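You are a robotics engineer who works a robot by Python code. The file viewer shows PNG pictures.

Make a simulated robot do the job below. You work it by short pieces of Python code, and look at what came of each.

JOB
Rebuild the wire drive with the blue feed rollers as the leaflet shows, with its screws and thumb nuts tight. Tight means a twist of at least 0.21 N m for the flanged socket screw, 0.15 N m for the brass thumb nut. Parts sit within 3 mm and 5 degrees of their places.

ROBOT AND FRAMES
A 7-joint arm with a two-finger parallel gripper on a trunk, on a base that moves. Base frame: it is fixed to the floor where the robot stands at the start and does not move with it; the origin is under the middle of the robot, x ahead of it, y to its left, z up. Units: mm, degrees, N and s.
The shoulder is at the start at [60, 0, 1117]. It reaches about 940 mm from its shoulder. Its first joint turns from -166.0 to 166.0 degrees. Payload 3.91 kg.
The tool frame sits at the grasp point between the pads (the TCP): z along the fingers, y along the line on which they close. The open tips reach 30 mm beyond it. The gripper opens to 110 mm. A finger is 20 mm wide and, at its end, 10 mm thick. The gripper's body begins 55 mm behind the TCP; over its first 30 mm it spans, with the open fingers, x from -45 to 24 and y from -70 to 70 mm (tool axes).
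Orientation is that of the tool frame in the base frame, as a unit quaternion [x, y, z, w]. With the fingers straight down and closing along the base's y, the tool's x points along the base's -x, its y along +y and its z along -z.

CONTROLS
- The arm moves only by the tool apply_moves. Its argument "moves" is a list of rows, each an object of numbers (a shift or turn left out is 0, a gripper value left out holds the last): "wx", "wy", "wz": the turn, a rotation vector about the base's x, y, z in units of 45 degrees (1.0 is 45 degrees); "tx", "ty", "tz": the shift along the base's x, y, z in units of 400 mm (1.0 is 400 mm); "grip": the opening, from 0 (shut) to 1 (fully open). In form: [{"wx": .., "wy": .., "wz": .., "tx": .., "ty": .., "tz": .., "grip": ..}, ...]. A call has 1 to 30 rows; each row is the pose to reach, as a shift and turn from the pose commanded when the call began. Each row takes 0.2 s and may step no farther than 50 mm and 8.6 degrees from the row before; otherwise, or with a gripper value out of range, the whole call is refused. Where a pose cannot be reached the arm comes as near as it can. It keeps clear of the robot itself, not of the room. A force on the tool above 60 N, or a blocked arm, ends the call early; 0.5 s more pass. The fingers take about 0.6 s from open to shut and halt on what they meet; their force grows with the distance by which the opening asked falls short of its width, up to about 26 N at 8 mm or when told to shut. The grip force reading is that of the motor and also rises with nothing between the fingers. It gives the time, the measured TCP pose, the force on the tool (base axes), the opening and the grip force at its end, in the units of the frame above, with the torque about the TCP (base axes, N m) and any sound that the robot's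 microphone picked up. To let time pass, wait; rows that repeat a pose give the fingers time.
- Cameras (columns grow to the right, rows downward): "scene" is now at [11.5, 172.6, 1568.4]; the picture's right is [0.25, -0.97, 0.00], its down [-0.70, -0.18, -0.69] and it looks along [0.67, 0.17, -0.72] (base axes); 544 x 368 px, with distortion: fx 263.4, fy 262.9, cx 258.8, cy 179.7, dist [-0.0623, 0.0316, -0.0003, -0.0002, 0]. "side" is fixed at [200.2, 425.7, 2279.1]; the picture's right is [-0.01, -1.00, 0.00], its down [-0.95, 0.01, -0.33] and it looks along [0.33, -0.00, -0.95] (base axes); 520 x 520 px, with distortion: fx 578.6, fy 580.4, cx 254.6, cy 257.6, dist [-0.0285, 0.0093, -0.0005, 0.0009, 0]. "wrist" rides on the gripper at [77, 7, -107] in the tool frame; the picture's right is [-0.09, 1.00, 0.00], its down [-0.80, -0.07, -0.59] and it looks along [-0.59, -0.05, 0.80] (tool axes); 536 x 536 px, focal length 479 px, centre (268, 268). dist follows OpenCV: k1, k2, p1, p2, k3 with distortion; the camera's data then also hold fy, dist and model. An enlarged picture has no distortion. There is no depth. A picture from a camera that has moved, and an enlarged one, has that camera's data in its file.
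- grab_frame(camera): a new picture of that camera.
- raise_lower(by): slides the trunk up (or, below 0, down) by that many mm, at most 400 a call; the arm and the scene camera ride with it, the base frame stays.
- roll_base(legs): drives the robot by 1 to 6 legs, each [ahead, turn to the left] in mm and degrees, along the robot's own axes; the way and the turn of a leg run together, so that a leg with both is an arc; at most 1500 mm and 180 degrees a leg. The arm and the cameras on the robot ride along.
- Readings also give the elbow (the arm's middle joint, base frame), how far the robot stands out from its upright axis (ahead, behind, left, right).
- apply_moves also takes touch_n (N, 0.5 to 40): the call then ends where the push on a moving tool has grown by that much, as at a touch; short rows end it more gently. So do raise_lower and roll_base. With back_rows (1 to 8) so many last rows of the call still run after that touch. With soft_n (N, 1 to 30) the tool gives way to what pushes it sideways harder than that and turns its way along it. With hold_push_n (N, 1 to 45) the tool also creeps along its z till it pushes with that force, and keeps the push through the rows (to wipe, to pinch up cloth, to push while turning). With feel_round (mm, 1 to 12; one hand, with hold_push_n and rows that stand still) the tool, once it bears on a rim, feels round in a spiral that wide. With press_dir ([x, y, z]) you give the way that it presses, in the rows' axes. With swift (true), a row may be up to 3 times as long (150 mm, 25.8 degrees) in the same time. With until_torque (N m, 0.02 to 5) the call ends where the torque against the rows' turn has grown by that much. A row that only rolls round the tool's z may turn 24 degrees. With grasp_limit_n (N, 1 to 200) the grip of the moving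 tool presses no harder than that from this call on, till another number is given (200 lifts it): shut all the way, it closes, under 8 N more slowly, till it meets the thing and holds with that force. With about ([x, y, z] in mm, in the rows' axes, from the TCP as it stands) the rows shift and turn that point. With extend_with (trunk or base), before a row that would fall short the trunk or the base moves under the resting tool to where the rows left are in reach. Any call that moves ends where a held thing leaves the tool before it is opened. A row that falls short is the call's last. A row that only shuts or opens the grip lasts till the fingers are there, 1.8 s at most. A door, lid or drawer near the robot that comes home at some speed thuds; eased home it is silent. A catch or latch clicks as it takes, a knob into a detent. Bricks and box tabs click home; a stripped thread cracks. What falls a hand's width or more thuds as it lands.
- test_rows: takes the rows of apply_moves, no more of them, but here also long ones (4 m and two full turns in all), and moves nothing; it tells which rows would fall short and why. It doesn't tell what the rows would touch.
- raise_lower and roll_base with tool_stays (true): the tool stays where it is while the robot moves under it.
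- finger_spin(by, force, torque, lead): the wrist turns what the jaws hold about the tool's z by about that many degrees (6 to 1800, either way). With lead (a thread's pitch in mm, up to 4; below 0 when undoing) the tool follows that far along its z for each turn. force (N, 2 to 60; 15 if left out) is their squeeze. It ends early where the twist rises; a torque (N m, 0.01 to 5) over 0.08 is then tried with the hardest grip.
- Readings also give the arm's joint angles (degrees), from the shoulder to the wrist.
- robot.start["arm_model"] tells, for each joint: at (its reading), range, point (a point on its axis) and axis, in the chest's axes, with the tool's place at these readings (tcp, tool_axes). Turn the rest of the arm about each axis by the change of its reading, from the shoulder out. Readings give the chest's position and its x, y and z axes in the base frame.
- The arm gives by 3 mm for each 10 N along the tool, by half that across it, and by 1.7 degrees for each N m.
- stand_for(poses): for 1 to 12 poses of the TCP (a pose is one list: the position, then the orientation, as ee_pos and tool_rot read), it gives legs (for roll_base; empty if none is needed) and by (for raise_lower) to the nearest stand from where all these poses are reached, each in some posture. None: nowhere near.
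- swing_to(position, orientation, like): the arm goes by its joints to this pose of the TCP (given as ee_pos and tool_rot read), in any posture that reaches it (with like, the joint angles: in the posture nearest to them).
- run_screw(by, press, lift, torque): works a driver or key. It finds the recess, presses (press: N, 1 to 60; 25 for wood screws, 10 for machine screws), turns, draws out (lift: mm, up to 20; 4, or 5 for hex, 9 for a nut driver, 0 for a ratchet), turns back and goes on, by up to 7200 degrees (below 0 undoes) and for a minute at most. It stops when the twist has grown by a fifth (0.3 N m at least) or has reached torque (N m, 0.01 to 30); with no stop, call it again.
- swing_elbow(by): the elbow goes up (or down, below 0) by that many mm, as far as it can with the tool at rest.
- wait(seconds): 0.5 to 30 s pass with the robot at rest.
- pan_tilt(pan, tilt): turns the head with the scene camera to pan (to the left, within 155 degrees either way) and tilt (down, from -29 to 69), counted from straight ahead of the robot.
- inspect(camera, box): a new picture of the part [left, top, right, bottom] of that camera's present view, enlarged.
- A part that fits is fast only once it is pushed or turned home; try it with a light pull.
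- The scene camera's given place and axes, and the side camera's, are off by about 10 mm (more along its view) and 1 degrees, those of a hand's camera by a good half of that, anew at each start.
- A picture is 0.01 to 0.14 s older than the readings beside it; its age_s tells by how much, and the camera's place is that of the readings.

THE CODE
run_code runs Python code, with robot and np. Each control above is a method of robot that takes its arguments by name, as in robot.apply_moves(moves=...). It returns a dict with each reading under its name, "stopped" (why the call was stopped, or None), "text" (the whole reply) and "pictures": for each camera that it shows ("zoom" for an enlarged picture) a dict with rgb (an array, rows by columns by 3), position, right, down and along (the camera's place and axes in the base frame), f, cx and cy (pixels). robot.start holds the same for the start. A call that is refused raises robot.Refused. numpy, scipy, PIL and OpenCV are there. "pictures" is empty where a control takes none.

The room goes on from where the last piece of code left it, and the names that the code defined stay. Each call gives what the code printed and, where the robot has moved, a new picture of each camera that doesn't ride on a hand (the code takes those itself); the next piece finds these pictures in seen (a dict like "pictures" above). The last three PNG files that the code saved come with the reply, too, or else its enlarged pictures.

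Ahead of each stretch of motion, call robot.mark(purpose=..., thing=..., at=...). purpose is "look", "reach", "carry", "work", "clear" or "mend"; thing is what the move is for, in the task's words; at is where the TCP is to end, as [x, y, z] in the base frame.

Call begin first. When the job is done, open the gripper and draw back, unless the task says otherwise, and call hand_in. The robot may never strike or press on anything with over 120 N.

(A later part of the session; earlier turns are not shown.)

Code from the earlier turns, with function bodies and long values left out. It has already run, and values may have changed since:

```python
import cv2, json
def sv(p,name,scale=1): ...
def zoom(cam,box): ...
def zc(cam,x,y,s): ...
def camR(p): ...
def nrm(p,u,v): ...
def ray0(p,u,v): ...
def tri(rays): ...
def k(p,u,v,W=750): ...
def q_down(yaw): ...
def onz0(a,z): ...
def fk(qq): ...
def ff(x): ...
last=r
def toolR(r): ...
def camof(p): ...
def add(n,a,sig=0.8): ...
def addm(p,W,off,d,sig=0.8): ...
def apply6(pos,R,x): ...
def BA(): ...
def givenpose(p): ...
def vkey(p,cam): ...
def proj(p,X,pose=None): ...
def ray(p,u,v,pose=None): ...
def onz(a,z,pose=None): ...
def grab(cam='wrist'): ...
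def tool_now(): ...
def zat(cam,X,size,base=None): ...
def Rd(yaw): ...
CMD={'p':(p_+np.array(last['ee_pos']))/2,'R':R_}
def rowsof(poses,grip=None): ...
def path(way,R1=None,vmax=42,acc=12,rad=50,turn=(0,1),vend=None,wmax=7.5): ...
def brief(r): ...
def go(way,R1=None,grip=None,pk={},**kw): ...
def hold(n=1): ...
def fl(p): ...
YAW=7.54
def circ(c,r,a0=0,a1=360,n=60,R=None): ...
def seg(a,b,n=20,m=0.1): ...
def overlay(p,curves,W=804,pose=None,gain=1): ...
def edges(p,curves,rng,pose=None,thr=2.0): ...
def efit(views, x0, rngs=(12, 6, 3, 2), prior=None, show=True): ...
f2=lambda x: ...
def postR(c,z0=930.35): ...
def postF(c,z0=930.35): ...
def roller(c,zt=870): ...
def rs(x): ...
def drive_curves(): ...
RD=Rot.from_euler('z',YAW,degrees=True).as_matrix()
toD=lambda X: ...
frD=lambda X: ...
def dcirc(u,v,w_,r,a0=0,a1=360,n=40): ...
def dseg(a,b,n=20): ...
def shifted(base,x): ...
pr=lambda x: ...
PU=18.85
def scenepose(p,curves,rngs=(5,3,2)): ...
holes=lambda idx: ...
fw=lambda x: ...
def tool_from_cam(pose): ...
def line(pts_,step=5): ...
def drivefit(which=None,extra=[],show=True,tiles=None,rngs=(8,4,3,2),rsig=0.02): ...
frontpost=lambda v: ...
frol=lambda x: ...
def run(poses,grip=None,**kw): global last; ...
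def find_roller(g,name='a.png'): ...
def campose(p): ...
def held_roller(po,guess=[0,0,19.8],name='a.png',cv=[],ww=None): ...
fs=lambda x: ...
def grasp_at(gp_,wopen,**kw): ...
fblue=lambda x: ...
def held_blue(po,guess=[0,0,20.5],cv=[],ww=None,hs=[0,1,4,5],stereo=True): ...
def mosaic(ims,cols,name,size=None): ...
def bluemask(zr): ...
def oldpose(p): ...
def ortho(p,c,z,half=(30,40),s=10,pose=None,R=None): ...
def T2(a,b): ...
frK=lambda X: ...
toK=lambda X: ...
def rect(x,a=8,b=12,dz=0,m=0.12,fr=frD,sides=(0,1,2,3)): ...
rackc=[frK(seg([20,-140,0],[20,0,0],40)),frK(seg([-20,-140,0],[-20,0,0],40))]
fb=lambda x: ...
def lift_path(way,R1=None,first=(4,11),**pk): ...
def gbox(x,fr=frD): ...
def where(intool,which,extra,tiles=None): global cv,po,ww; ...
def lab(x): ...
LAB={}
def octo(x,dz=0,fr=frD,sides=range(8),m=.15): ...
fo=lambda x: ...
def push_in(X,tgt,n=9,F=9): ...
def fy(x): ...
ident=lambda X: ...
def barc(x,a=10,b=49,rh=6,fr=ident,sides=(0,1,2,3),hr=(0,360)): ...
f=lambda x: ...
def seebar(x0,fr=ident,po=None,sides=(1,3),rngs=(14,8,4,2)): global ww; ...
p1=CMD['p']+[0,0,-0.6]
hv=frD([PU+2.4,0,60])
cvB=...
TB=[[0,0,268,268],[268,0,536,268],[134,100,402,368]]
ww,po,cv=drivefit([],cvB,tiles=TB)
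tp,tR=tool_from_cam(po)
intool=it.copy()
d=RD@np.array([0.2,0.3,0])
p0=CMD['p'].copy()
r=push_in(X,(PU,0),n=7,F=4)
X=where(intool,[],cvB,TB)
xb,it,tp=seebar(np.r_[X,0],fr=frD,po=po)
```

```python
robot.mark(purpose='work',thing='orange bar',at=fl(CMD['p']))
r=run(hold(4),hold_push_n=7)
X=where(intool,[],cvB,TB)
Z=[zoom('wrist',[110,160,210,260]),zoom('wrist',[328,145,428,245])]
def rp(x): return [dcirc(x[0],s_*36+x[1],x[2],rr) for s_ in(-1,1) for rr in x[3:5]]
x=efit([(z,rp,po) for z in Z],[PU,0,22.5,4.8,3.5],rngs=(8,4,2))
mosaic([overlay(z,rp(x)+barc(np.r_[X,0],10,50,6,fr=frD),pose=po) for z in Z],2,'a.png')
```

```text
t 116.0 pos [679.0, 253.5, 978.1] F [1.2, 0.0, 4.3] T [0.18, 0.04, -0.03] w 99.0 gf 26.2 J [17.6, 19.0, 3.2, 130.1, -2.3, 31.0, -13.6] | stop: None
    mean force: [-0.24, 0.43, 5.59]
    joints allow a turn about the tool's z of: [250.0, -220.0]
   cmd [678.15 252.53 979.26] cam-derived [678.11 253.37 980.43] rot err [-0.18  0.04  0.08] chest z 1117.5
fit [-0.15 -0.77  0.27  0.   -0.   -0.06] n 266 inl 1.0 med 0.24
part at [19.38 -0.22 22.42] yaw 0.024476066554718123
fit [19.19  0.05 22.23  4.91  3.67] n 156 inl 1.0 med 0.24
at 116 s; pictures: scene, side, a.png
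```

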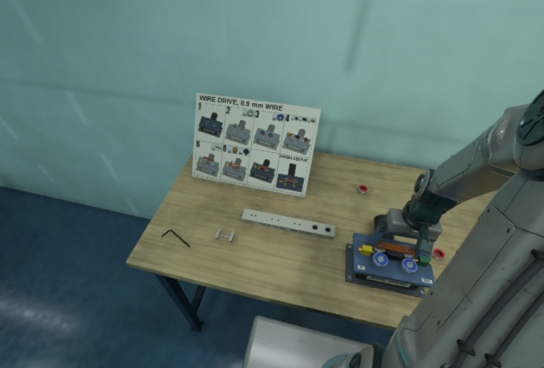

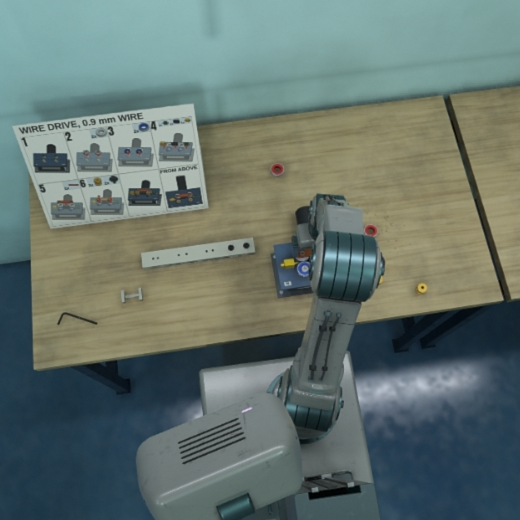

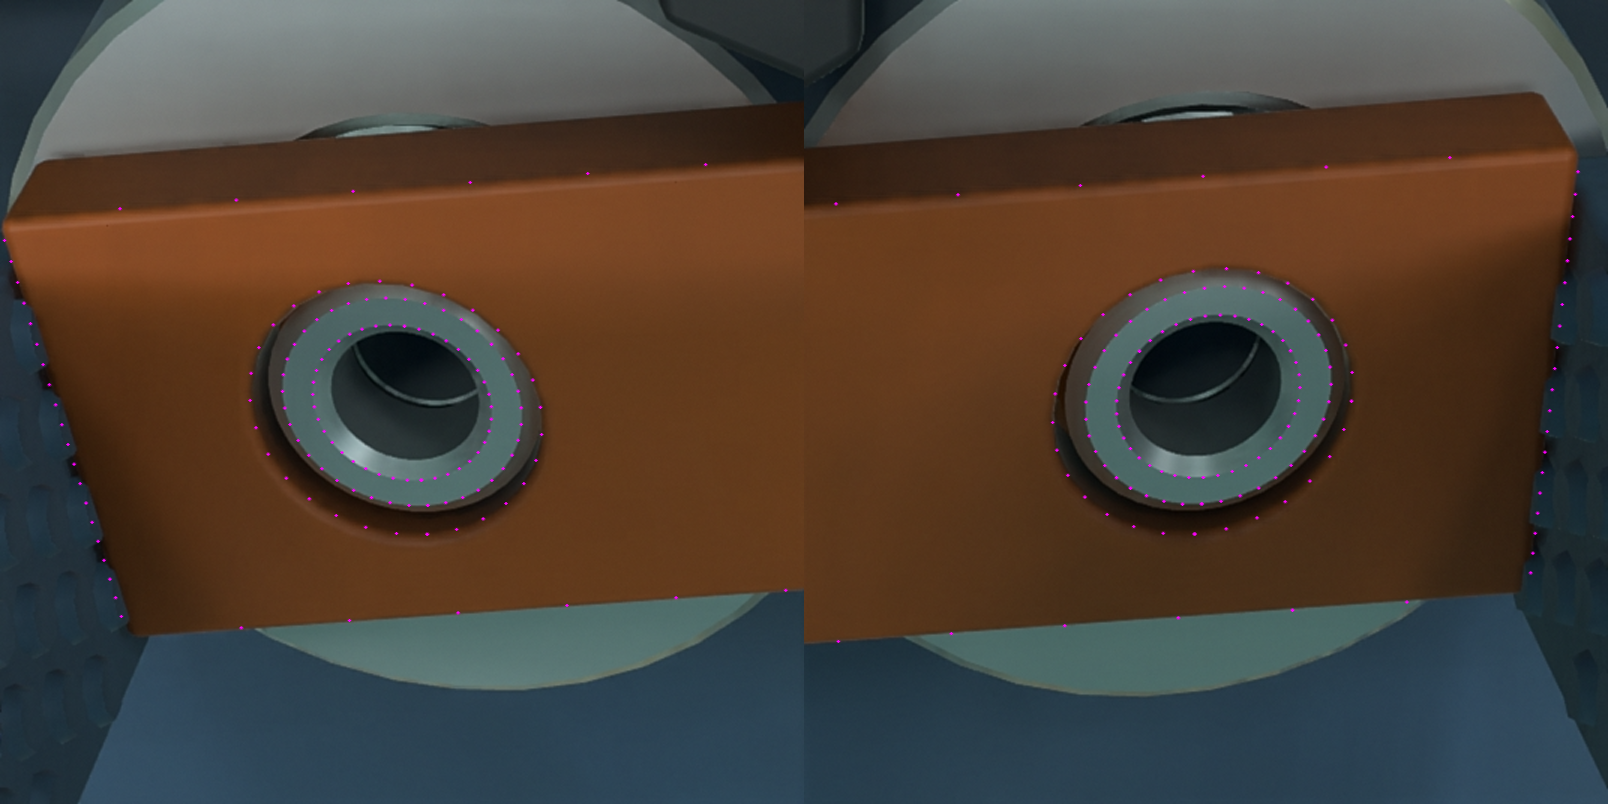

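```python
CMD['p']=tool_from_cam(po)[0]-[0,0,3.2]
robot.mark(purpose='clear',thing='orange bar',at=fl(CMD['p']+[0,0,2]))
p1=CMD['p']+[0,0,2.0]
r=run([(p1,CMD['R'])]*2,[0,108])
pre=frK([0,-125,6+30+16])
robot.mark(purpose='reach',thing='flanged socket screw',at=fl(frK([0,-125,31])))
ps=path([CMD['p']+[0,0,42],pre+[0,-8,86],pre],rad=36)
r=run(ps,[108]*2+[26]*(len(ps)-2))
ww=grab(); po=campose(ww); z3=zat('wrist',frK([0,-125,3]),100,ww)
def scr(x,fr=frK): return [fr(circ([x[0],x[1],x[2]+1.6],9)),fr(circ([x[0],x[1],x[2]],9,120,240)),fr(circ([x[0],x[1],x[2]+7.6],4.7)),fr(circ([x[0],x[1],x[2]+1.6],5,100,260))]
z3['rgb']=np.clip(z3['rgb']*1.5,0,255)
cz=zat('scene',frK([0,-105,3]),90)
mosaic([overlay(ww,rackc),overlay(z3,scr([0,-125,-2])),overlay(cz,scr([0,-125,-1.5])+scr([0,-85,-1.5]),2400)[400:1204,800:1604]],3,'a.png')
```

```text
t 116.7 pos [678.3, 253.0, 978.8] F [0.0, -0.3, 0.8] T [0.01, 0.01, 0.04] w 108.5 gf 0.1 J [17.5, 19.1, 3.2, 130.2, -2.4, 30.8, -13.5] | stop: None
    joints allow a turn about the tool's z of: [250.0, -220.0]
   cmd [677.96 252.52 979.5 ] cam-derived [678.94 253.76 977.32] rot err [-0.15 -0.02  0.03] chest z 1117.4
t 119.1 pos [721.4, 427.2, 931.8] F [0.1, 0.7, -0.2] T [-0.01, 0.01, 0.02] w 26.2 gf 0.0 J [-4.9, 30.7, 6.0, 120.7, -6.8, 28.9, 15.1] | stop: None
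    joints allow a turn about the tool's z of: [220.0, -240.0]
   cmd [719.04 424.49 932.93] cam-derived [720.92 426.44 932.89] rot err [-0.29 -0.01 -0.08] chest z 1117.5
at 119 s; pictures: scene, side, a.png
```

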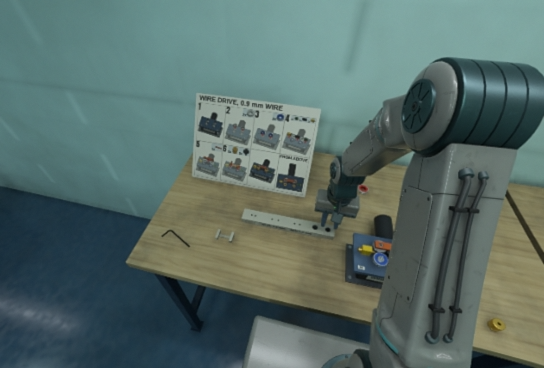

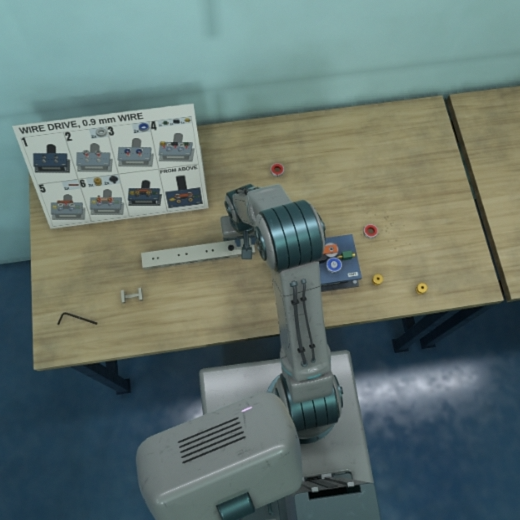

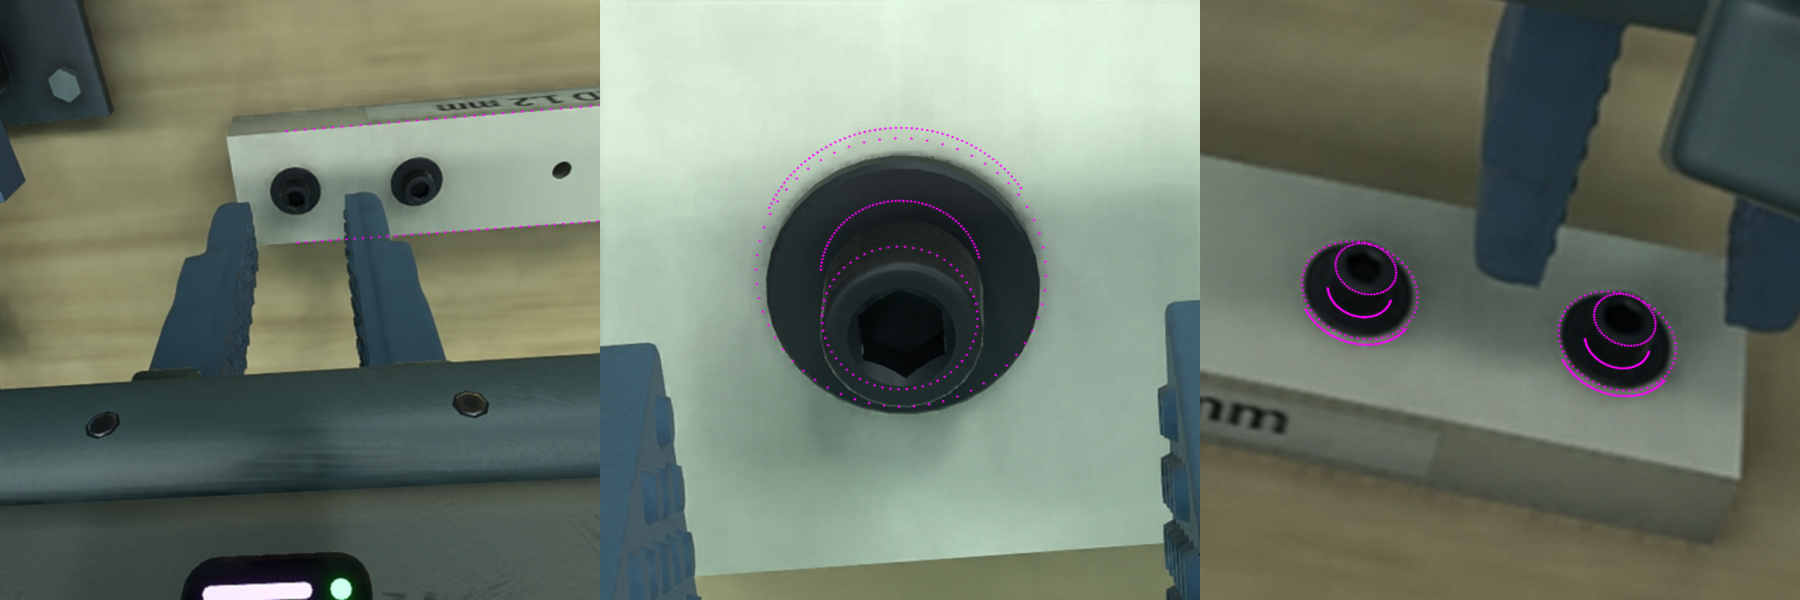

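```python
z3=zat('wrist',frK([0,-105,3]),190,ww)
def fl2(x,dv=0,fr=frK): return [fr(circ([x[0],x[1]+dv,x[2]+1.6],x[3],45,90,15)),fr(circ([x[0],x[1]+dv,x[2]+1.6],x[3],-90,-35,15)),fr(circ([x[0],x[1]+dv,x[2]],x[3],120,240,30))]
f=lambda x:fl2(x)+fl2(x,40)
x=efit([(z3,f,po)],[0.6,-125,-1.5,8.5],rngs=(10,5,2))
tp,tR=tool_from_cam(po); it=tR.T@(frK(x[:3])-tp); print(it); RF=x[3]
mosaic([overlay(z3,f(x))],1,'b.png')
off=frK(x[:3])-tp
gp_=CMD['p']+off*[0.6,0.6,1]+[0,0,32.4]
r=run(line([gp_],5),touch_n=4)
ww=grab(); po=campose(ww); z3=zoom('wrist',[205,140,330,265]); 
tp,tR=tool_from_cam(po)
x=efit([(z3,lambda x:fl2(np.r_[x,RF]),po)],toK(tp)-[0,0,32.4],rngs=(25,12,5,2))
it=tR.T@(frK(x[:3])-tp); print(it)
mosaic([ww,overlay(z3,fl2(np.r_[x,RF]))],2,'a.png',800)
```

```text
fit [   0.77 -124.95   -1.19    8.37] n 120 inl 0.99 med 0.23
[ 1.32 -1.37 53.16]
t 120.5 pos [717.3, 425.3, 912.0] F [0.2, 0.1, 0.8] T [0.02, -0.01, -0.01] w 26.2 gf 0.0 J [-5.2, 33.0, 5.4, 121.4, -7.3, 25.9, 15.3] | stop: None
    joints allow a turn about the tool's z of: [220.0, -240.0]
   cmd [718.36 423.41 912.17] cam-derived [717.36 425.29 912.4 ] rot err [-0.22 -0.08 -0.07] chest z 1117.4
fit [   0.09 -123.91   -2.05] n 60 inl 0.93 med 0.27
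[-1.61  0.21 33.52]
at 121 s; pictures: scene, side, b.png, a.png
```

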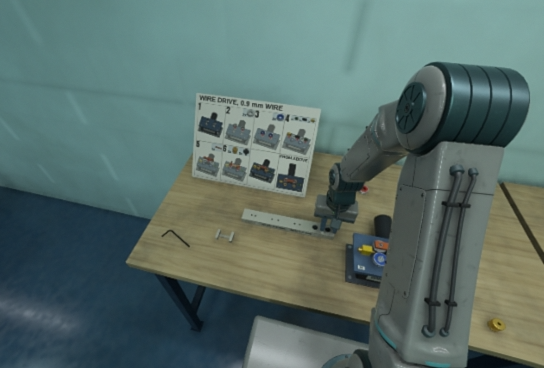

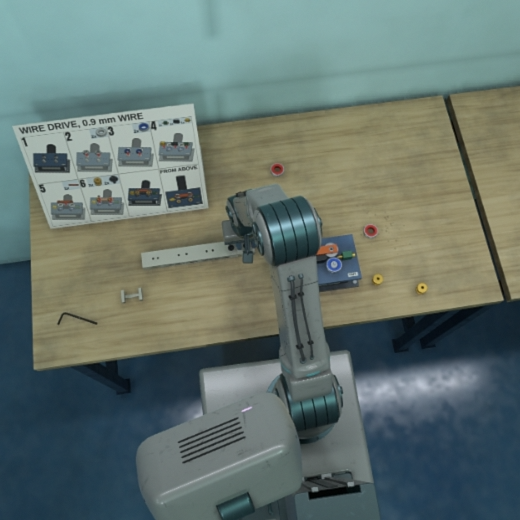

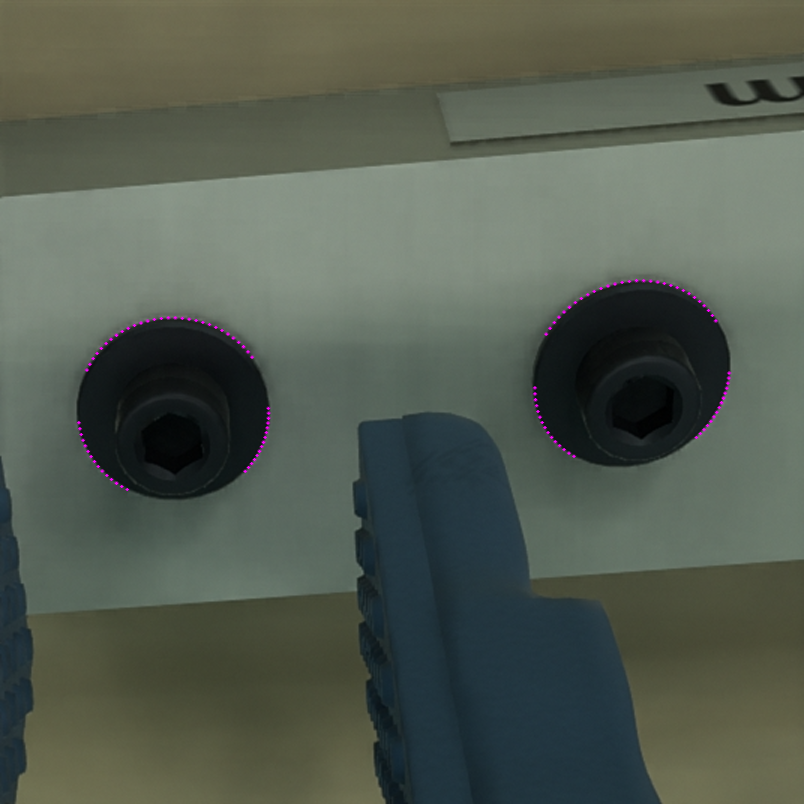

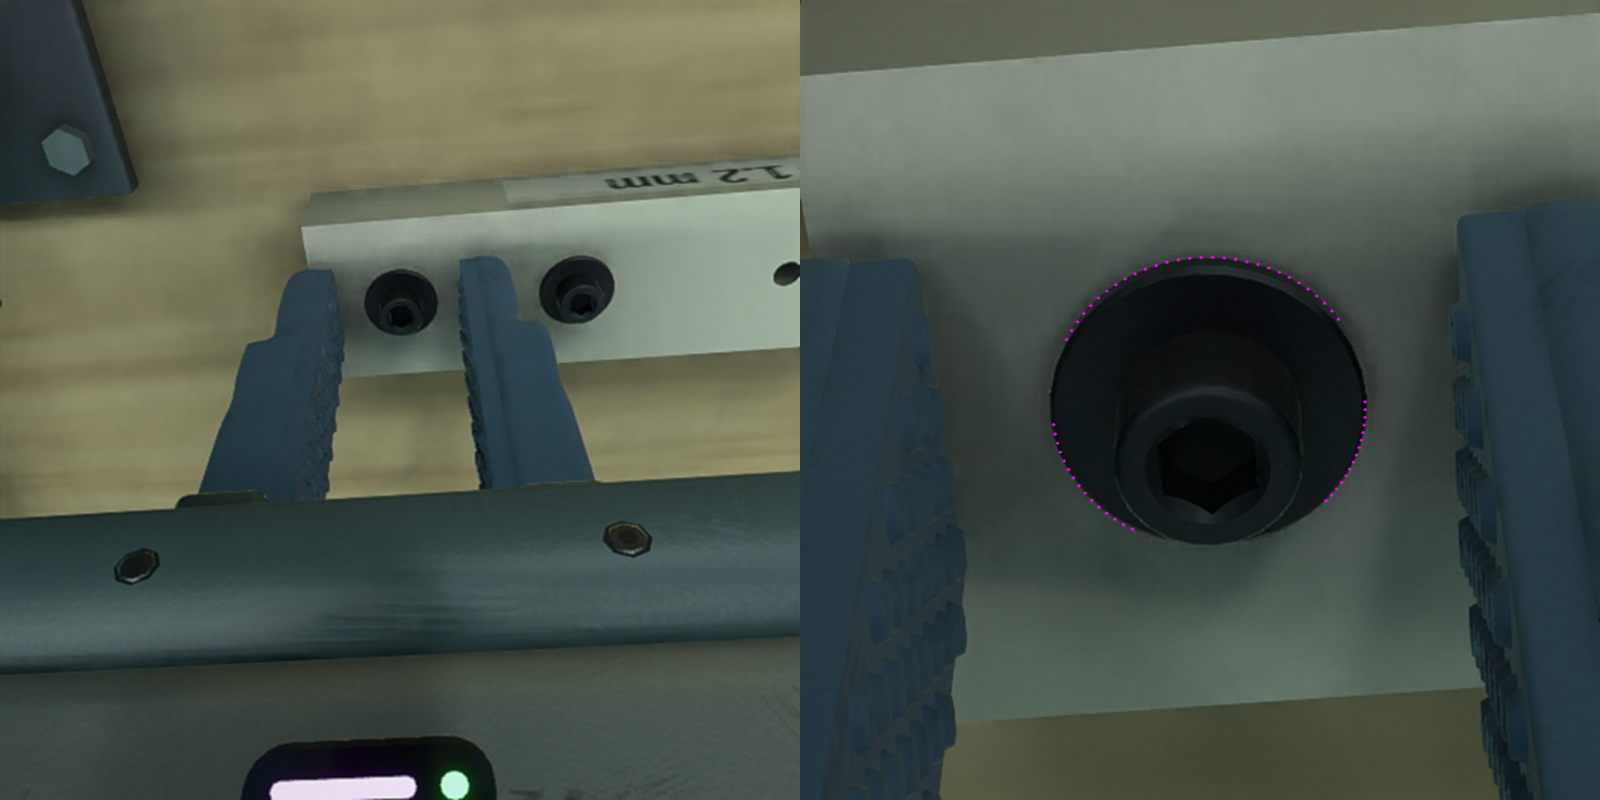

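```python
def see_scr_rack(two=True):
    global ww,po
    ww=grab(); po=campose(ww); tp,tR=tool_from_cam(po)
    z3=zoom('wrist',[225,100,425,300])
    f=(lambda x:fl2(np.r_[x,RF])+fl2(np.r_[x,RF],40)) if two else (lambda x:fl2(np.r_[x,RF]))
    x=efit([(z3,f,po)],toK(tp)-[0,0,32.6],rngs=(16,8,4,2)); it=tR.T@(frK(x[:3])-tp); print('in tool',it); return it
it=see_scr_rack()
r=run([(CMD['p']+RD@[-it[0]*0.7,0,0]+[0,0,32.4-it[2]],CMD['R'])]*2)
it=see_scr_rack()
if abs(it[0])<0.5 and it[2]<33.2:
    r=run(hold(1),0)
ww=grab(); z3=zoom('wrist',[205,140,330,265]); z3['rgb']=np.clip(z3['rgb']*2.,0,255); mosaic([ww,z3],2,'a.png',800)
```

```text
fit [   0.13 -123.93   -2.15] n 120 inl 0.99 med 0.26
in tool [-1.66  0.2  33.62]
t 121.1 pos [721.3, 425.5, 911.0] F [-0.9, -0.6, -0.5] T [-0.02, 0.03, 0.02] w 26.2 gf 0.0 J [-5.1, 33.3, 5.4, 121.0, -7.3, 25.9, 15.2] | stop: None
    joints allow a turn about the tool's z of: [220.0, -240.0]
   cmd [719.51 423.57 910.96] cam-derived [720.52 424.95 911.8 ] rot err [-0.18 -0.01 -0.15] chest z 1117.4
fit [   0.88 -124.17   -1.66] n 120 inl 0.99 med 0.27
in tool [ 0.65  0.68 32.53]
at 121 s; pictures: scene, side, a.png
```

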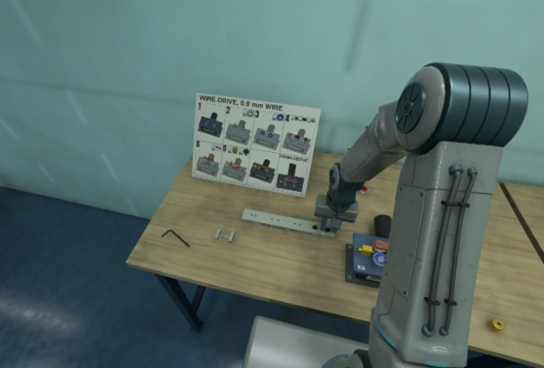

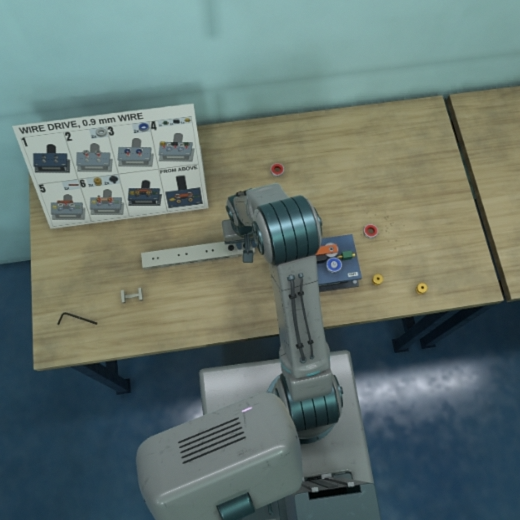

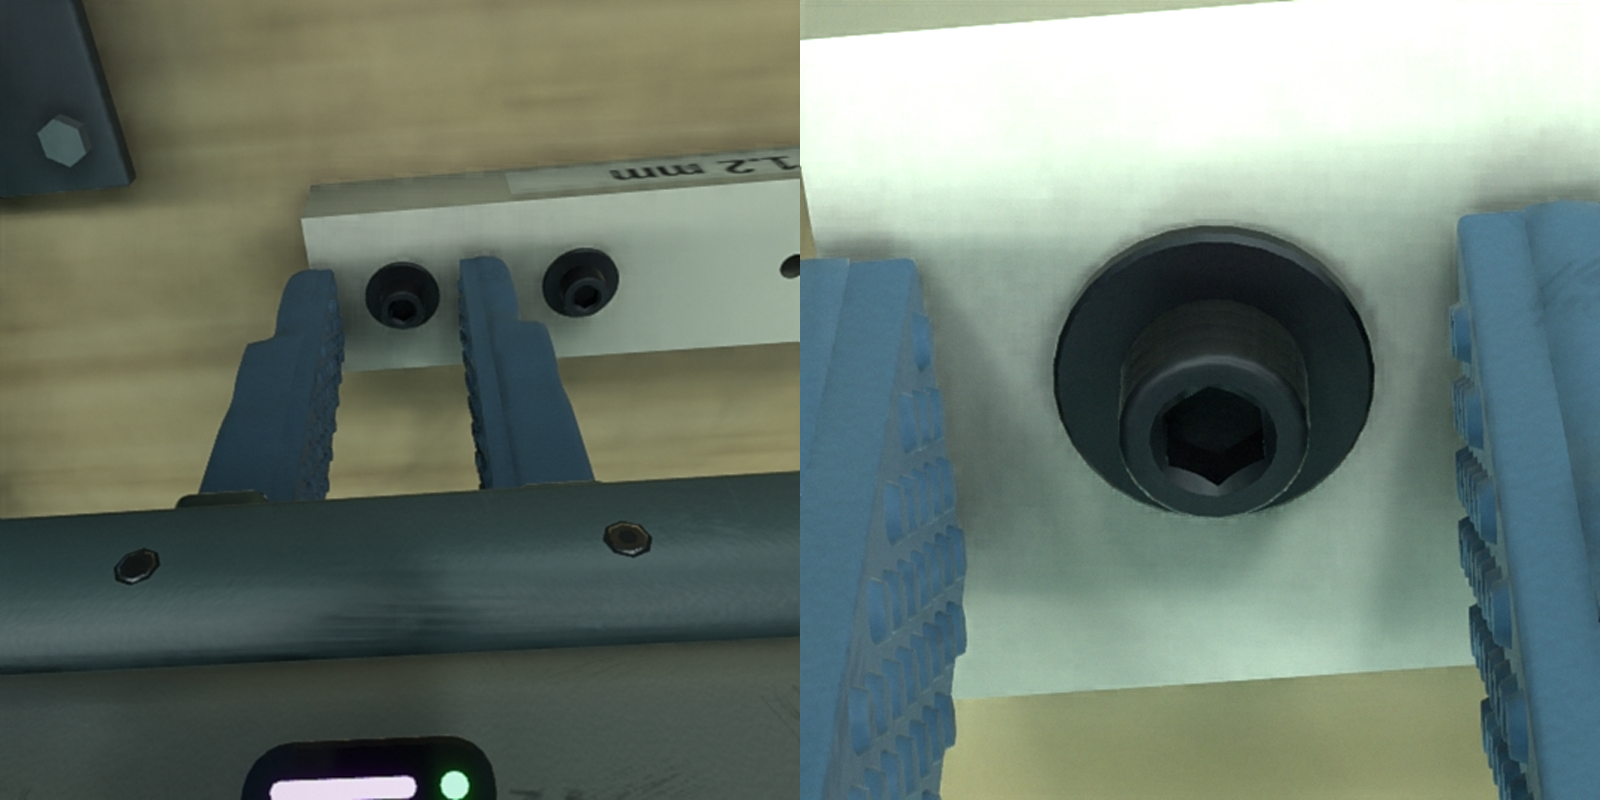

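```python
r=run(hold(1),0)
assert 7<r['width']<11
robot.mark(purpose='carry',thing='flanged socket screw',at=fl(frD([19.7,-36,62])))
hv=frD([19.6,-36,74])
r=run(lift_path([CMD['p']+[0,0,112],hv+[0,0,20],hv],first=(4,10,18),rad=30))
cvS=[dcirc(-PU,-36,27.7,2.0),dcirc(-PU,36,27.7,2.0),dcirc(19.15,36,22.25,4.91),dcirc(19.15,36,22.25,3.67),dseg([58,20,0],[58,75,0],30),dseg([-45,-100,0],[-15,-100,0]),dseg([15,-100,0],[55,-100,0])]
TS=[[30,0,300,270],[300,0,536,236],[134,0,402,268]]
ww,po,cv=drivefit([],cvS,tiles=TS); tp,tR=tool_from_cam(po); print(toD(tp))
z3=zoom('wrist',[205,120,330,245]); z3['rgb']=np.clip(z3['rgb']*1.8,0,255)
X=toD(tp+tR@[0.65,-0.1,32.5])
def scrD(X,L=12): return [dcirc(X[0],X[1],X[2],RF,120,240),dcirc(X[0],X[1],X[2]+1.6,RF,120,240),dcirc(X[0],X[1],X[2]+7.3,4.95),dcirc(X[0],X[1],X[2]-L,3,n=20)]
cz=zat('scene',frD([0,-36,25]),90); sp=scenepose(cz,LAB['OUT']+cvS[:4])
mosaic([overlay(ww,cv,pose=po),overlay(z3,scrD(X),pose=po),overlay(cz,scrD(X),2400,pose=sp,gain=1.5)[300:1104,800:1604]],3,'a.png'); print(X)
```

```text
t 121.6 pos [721.3, 425.6, 911.4] F [0.3, -0.4, 1.7] T [-0.01, -0.02, -0.01] w 8.4 gf 26.2 J [-5.2, 33.3, 5.4, 120.9, -7.3, 26.0, 15.2] | stop: None
    mean force: [-0.14, -0.29, 0.9]
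    joints allow a turn about the tool's z of: [220.0, -240.0]
   cmd [719.51 423.57 910.96] cam-derived [720.55 424.92 912.22] rot err [-0.2  -0.02 -0.15] chest z 1117.5
t 124.7 pos [679.8, 216.3, 1005.1] F [-0.2, -0.3, -0.8] T [-0.01, 0.0, 0.01] w 8.4 gf 26.6 J [21.2, 16.4, 1.1, 127.7, -0.7, 35.9, -20.6] | stop: None
    joints allow a turn about the tool's z of: [250.0, -210.0]
   cmd [ 680.8   216.64 1006.11] cam-derived [ 679.81  216.59 1005.6 ] rot err [-0.15 -0.   -0.03] chest z 1117.5
fit [-0.53 -0.92  1.18  0.   -0.03 -0.  ] n 503 inl 0.98 med 0.24
[ 18.01 -36.77  74.71]
fit [ 0.03 -0.01] n 208 inl 0.91 med 0.25
[ 17.37 -36.95  42.21]
at 125 s; pictures: scene, side, a.png
```

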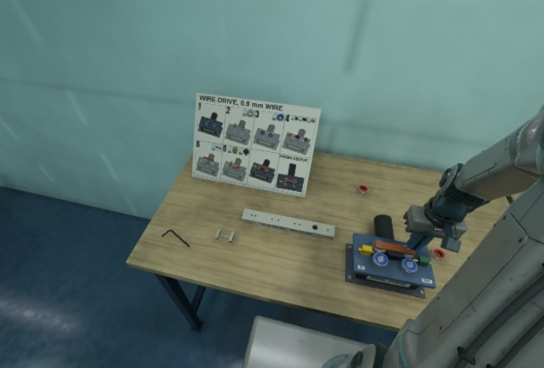

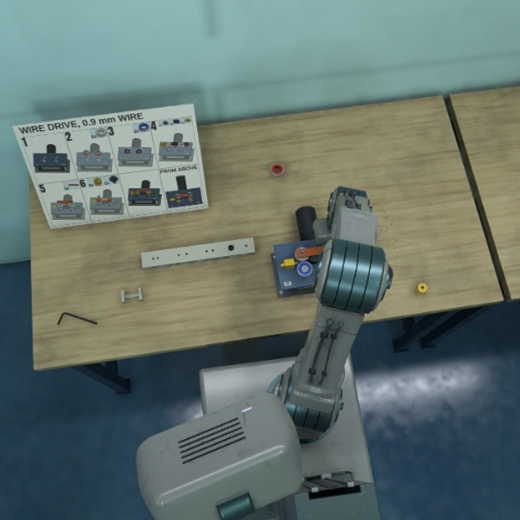

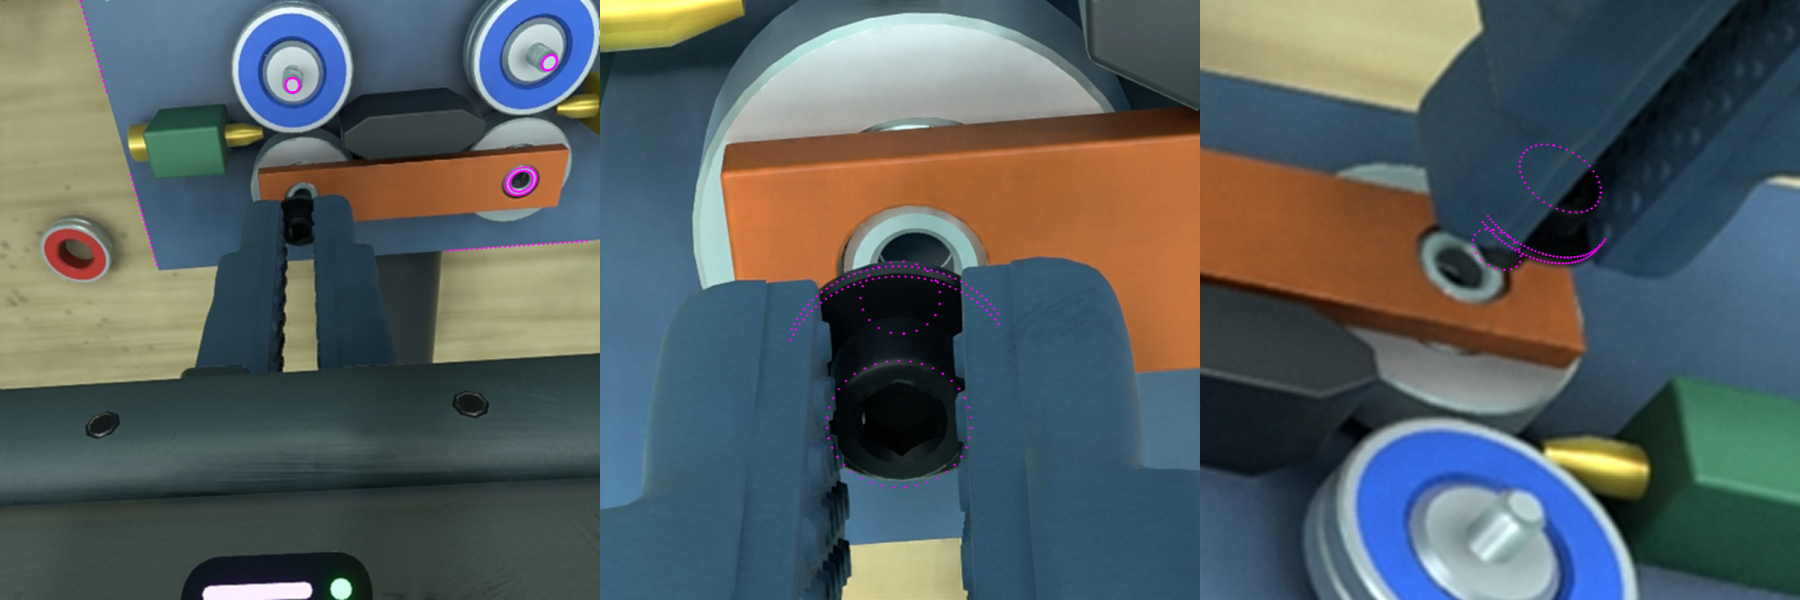

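```python
intool=np.array([0.85,-0.3,32.5])
d=RD@np.array([1.1,0.7,0]); p0=CMD['p'].copy()
r=run(line([p0+d-[0,0,6]],3))
X=where(intool,[],cvS,TS)
r=push_in(X,(19.1,-36),n=9,F=4)
X=where(intool,[],cvS,TS)
z3=zoom('wrist',[205,120,330,245]); z3['rgb']=np.clip(z3['rgb']*1.8,0,255)
cz=zat('scene',frD([0,-36,25]),90); sp=scenepose(cz,LAB['OUT']+cvS[:4])
mosaic([overlay(ww,cv,pose=po),overlay(z3,scrD(X),pose=po),overlay(cz,[],2400,pose=sp,gain=1.5)[300:1104,800:1604]],3,'a.png'); print(X)
```

```text
t 125.7 pos [682.3, 217.8, 999.6] F [-0.4, -0.4, -0.6] T [0.0, 0.0, -0.01] w 8.4 gf 26.8 J [20.9, 17.3, 1.2, 127.7, -0.7, 35.1, -20.2] | stop: None
    joints allow a turn about the tool's z of: [250.0, -210.0]
   cmd [ 681.8   217.48 1000.11] cam-derived [680.92 217.55 998.46] rot err [-0.13  0.1  -0.08] chest z 1117.4
fit [ 0.24  0.32  2.19  0.   -0.08  0.04] n 495 inl 0.97 med 0.24
part at [ 19.42 -35.16  36.16] yaw -0.039286200898098755
e [-0.32 -0.84  0.  ]
t 128.0 pos [682.6, 219.4, 991.9] F [1.8, -0.1, 2.2] T [-0.01, -0.03, 0.04] w 8.4 gf 26.1 J [21.0, 18.3, 1.1, 128.1, -0.7, 33.5, -20.4] | stop: None
    mean force: [0.41, 0.04, 1.87]
    joints allow a turn about the tool's z of: [250.0, -210.0]
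   cmd [681.63 216.77 991.55] cam-derived [681.01 216.64 991.2 ] rot err [-0.06 -0.22  0.04] chest z 1117.4
fit [ 0.16  0.35  1.38 -0.06 -0.   -0.03] n 487 inl 0.96 med 0.24
part at [ 19.27 -36.24  27.97] yaw 0.00906208310381107
fit [0.03 0.  ] n 208 inl 0.92 med 0.25
[ 19.27 -36.24  27.97]
at 128 s; pictures: scene, side, a.png
```

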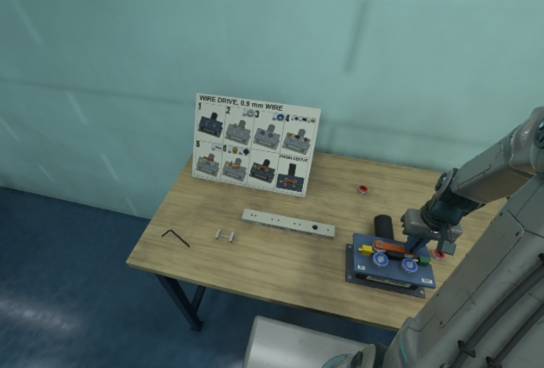

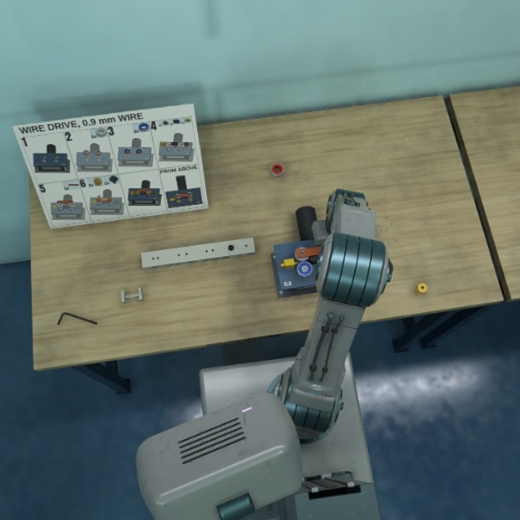

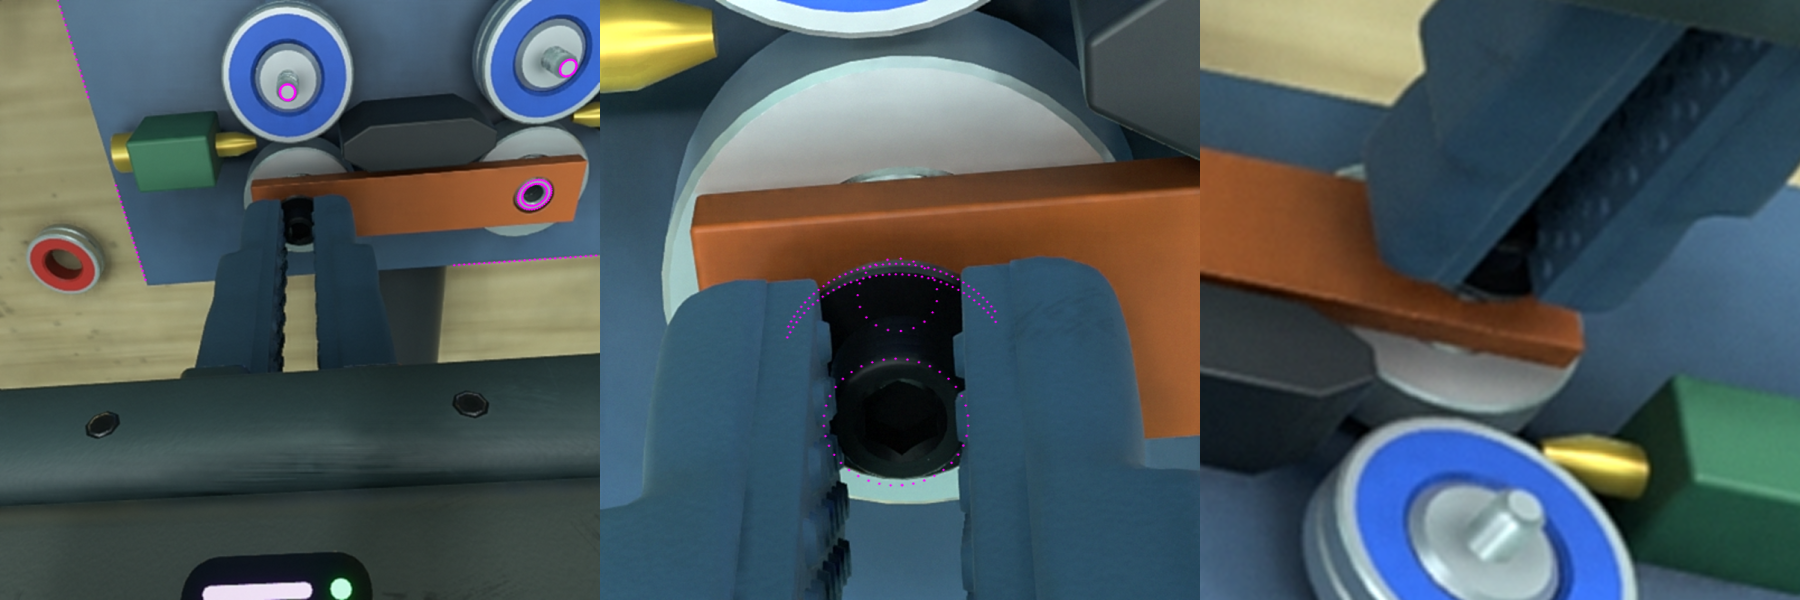

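```python
robot.mark(purpose='work',thing='flanged socket screw',at=fl(frD([19.1,-36,54.8])))
def spin(**kw):
    global last
    r=robot.finger_spin(**kw); last=r; brief(r)
    p,R=tool_now(); CMD['p']=(p+np.array(r['ee_pos']))/2
    yaw=np.degrees(np.arctan2(-R[1,0],-R[0,0])); CMD['R']=Rd(yaw); print('yaw',yaw,'tilt',R[:2,2]*57.3,'D',toD(CMD['p'])); return r
r=spin(by=1800,lead=1.0,torque=0.28)
ww=grab(); z3=zoom('wrist',[205,130,330,255]); z3['rgb']=np.clip(z3['rgb']*1.8,0,255)
cz=zat('scene',frD([0,-36,25]),90)
mosaic([overlay(ww,cvS),overlay(z3,[]),overlay(cz,[],2400,gain=1.5)[300:1104,800:1604]],3,'a.png')
```

```text
t 187.2 pos [681.2, 217.8, 986.6] F [-0.2, -0.1, -0.2] T [-0.02, 0.03, -0.02] w 35.9 gf 0.1 J [-29.7, 31.9, -59.9, 128.3, 42.7, 42.8, 171.0] | stop: None
    mean force: [-0.54, 0.02, 0.25]
    fingers rolled: 1670.0
    strokes: 10
yaw 135.56759705573944 tilt [0.14 0.23] D [ 19.22 -35.35  55.1 ]
at 187 s; pictures: scene, side, a.png
```

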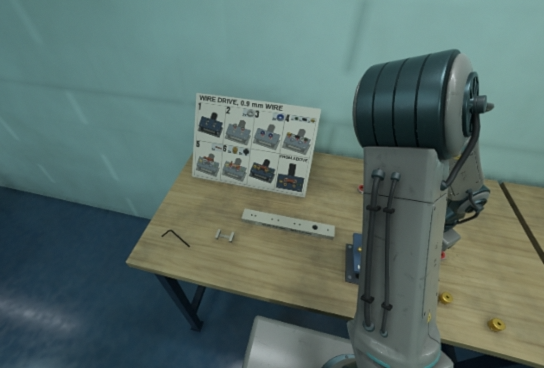

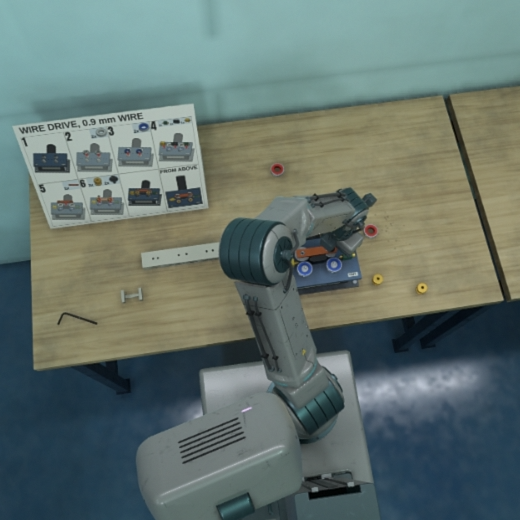

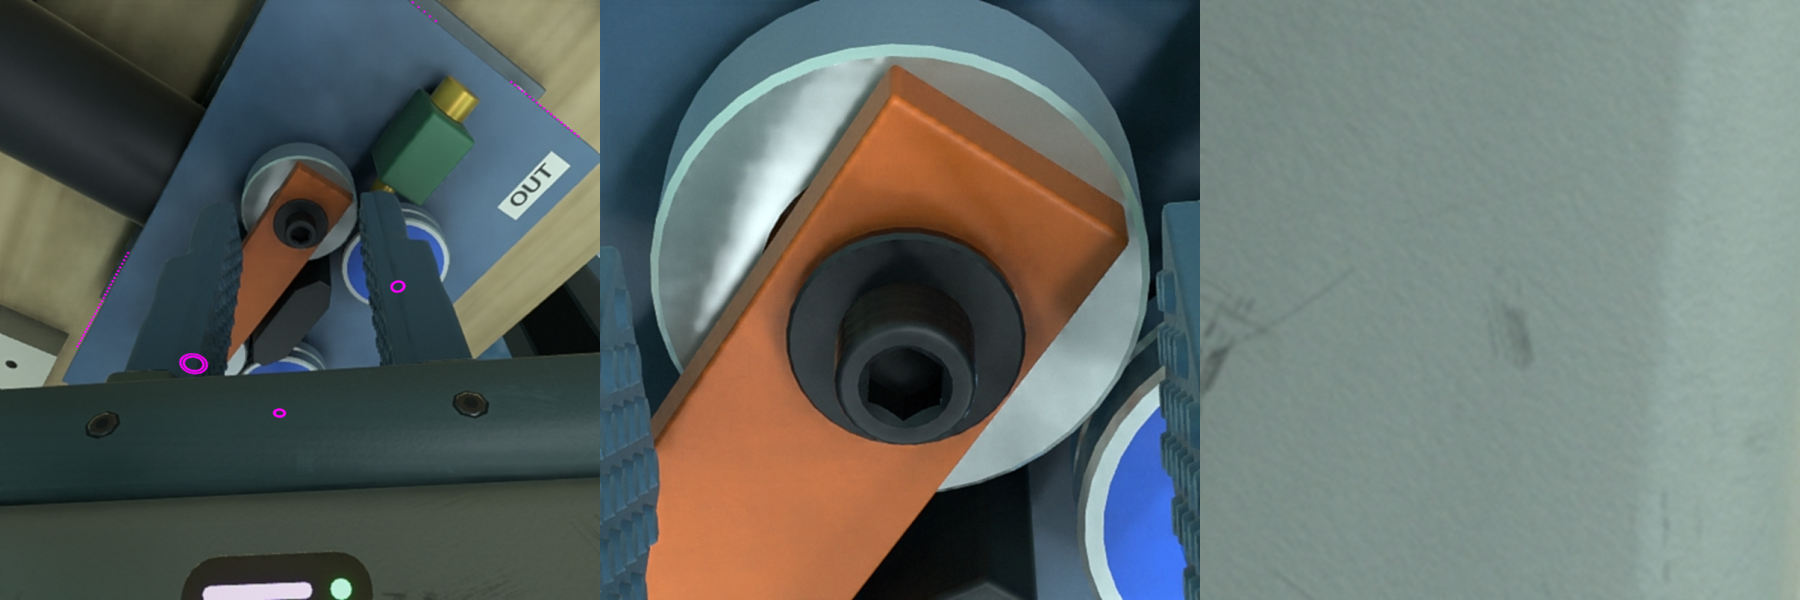

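```python
print(r['text'])
def visible(cvs,ww):
    # keep only the parts of curves that are clear of the hand in the wrist picture
    po=campose(ww); tp,tR=tool_from_cam(po); wd=last['width']/2; m=np.zeros((536,536),np.uint8)
    cv2.fillPoly(m,[np.array([[0,342],[536,310],[536,536],[0,536]])],1)
    for s_ in(-1,1):
        for (y1,z0,z1) in((10,30,0),(15,5,-55)):
            P=np.array([[a,s_*b,c] for a in(-11,11) for b in(wd-1.5,wd+y1+1.5) for c in(z0+1,z1)])@tR.T+tp
            cv2.fillConvexPoly(m,cv2.convexHull(proj(ww,P,po).astype(np.int32)),1)
    out=[]
    for c in cvs:
        uv=proj(ww,c,po); ok=(uv>4).all(1)&(uv<531).all(1); ui=np.clip(uv.astype(int),0,535); ok&=m[ui[:,1],ui[:,0]]==0
        idx=np.flatnonzero(ok)
        for run_ in np.split(idx,np.flatnonzero(np.diff(idx)>1)+1):
            if len(run_)>=5: out.append(c[run_])
    return out
ALL=[dseg([58,-98,0],[58,98,0],90),dseg([-58,-98,0],[-58,98,0],90)]+[dseg([a,s_*100,0],[b,s_*100,0],20) for s_ in(-1,1) for a,b in((-56,-20),(20,56))]+LAB['IN']+LAB['OUT']
STUDS=[dcirc(-PU,-36,27.7,2.0),dcirc(-PU,36,27.7,2.0)]
TA=[[0,0,300,300],[236,0,536,300],[0,100,268,368],[268,80,536,348]]
def anyfit(extra=[]):
    global ww,po,cv
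    ww,po,cv=drivefit([],visible(ALL+extra,grab()),tiles=TA); tp,tR=tool_from_cam(po); print('tcp in drive',toD(tp)); return tp,tR
def see_screw(v,w0,name='a.png'):
    tp,tR=anyfit(STUDS)
    z3=zat('wrist',frD([19.1,v,w0+3]),110); ya=np.degrees(np.arctan2(-tR[1,0],-tR[0,0]))-YAW
    f=lambda x:[dcirc(x[0],x[1],x[2]+1.6,RF,ya+45,ya+90,15),dcirc(x[0],x[1],x[2]+1.6,RF,ya-90,ya-35,15),dcirc(x[0],x[1],x[2],RF,ya+120,ya+240,30)]
    x=efit([(z3,f,po)],[19.05,v,w0],rngs=(20,10,4,2),prior=lambda x:[(x[0]-19.05)/.02,(x[1]-v)/.02])
    x2=efit([(z3,lambda y:f([19.05,v,y[0]]),po)],[x[2]],rngs=(8,6))
    it=tR.T@(frD(x)-tp); print('in tool',it)
    mosaic([overlay(ww,cv,pose=po),overlay(z3,f(x),pose=po,gain=1.8)],2,name); return x,it,tp
x,it,tp=see_screw(-36,23.3)
```

```text
t: 187.2
ee_pos: [681.2, 217.8, 986.6]
tool_rot: [0.926, -0.378, 0.0, -0.003]
wrist_force: [-0.2, -0.1, -0.2]
mean force: [-0.54, 0.02, 0.25]
ft_torque: [-0.02, 0.03, -0.02]
width: 35.9
gripper_force: 0.1
joint angles: [-29.7, 31.9, -59.9, 128.3, 42.7, 42.8, 171.0]
elbow: [506.1, 406.1, 1431.2]
trunk travel left (down, up): [-563.0, 47.0]
robot x, y, heading: [252.4, 302.4, 6.5]
stands out: [483.0, 257.0, 262.0, 258.0]
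chest position: [251.2, 300.0, 1117.5]
chest axes: [[0.9935, 0.1137, -0.0001], [-0.1137, 0.9935, -0.0001], [0.0001, 0.0001, 1.0]]
head pan, tilt: [14.3, 46.2]
fingers rolled: 1670.0
strokes: 10
fit [ 0.43 -0.35  0.33  0.01  0.   -0.15] n 497 inl 0.94 med 0.25
tcp in drive [ 18.85 -36.08  56.05]
fit [ 18.59 -36.    23.27] n 61 inl 0.89 med 0.42
fit [23.3] n 60 inl 0.15 med 2.68
in tool [-0.18  0.31 32.78]
at 187 s; pictures: a.png
```

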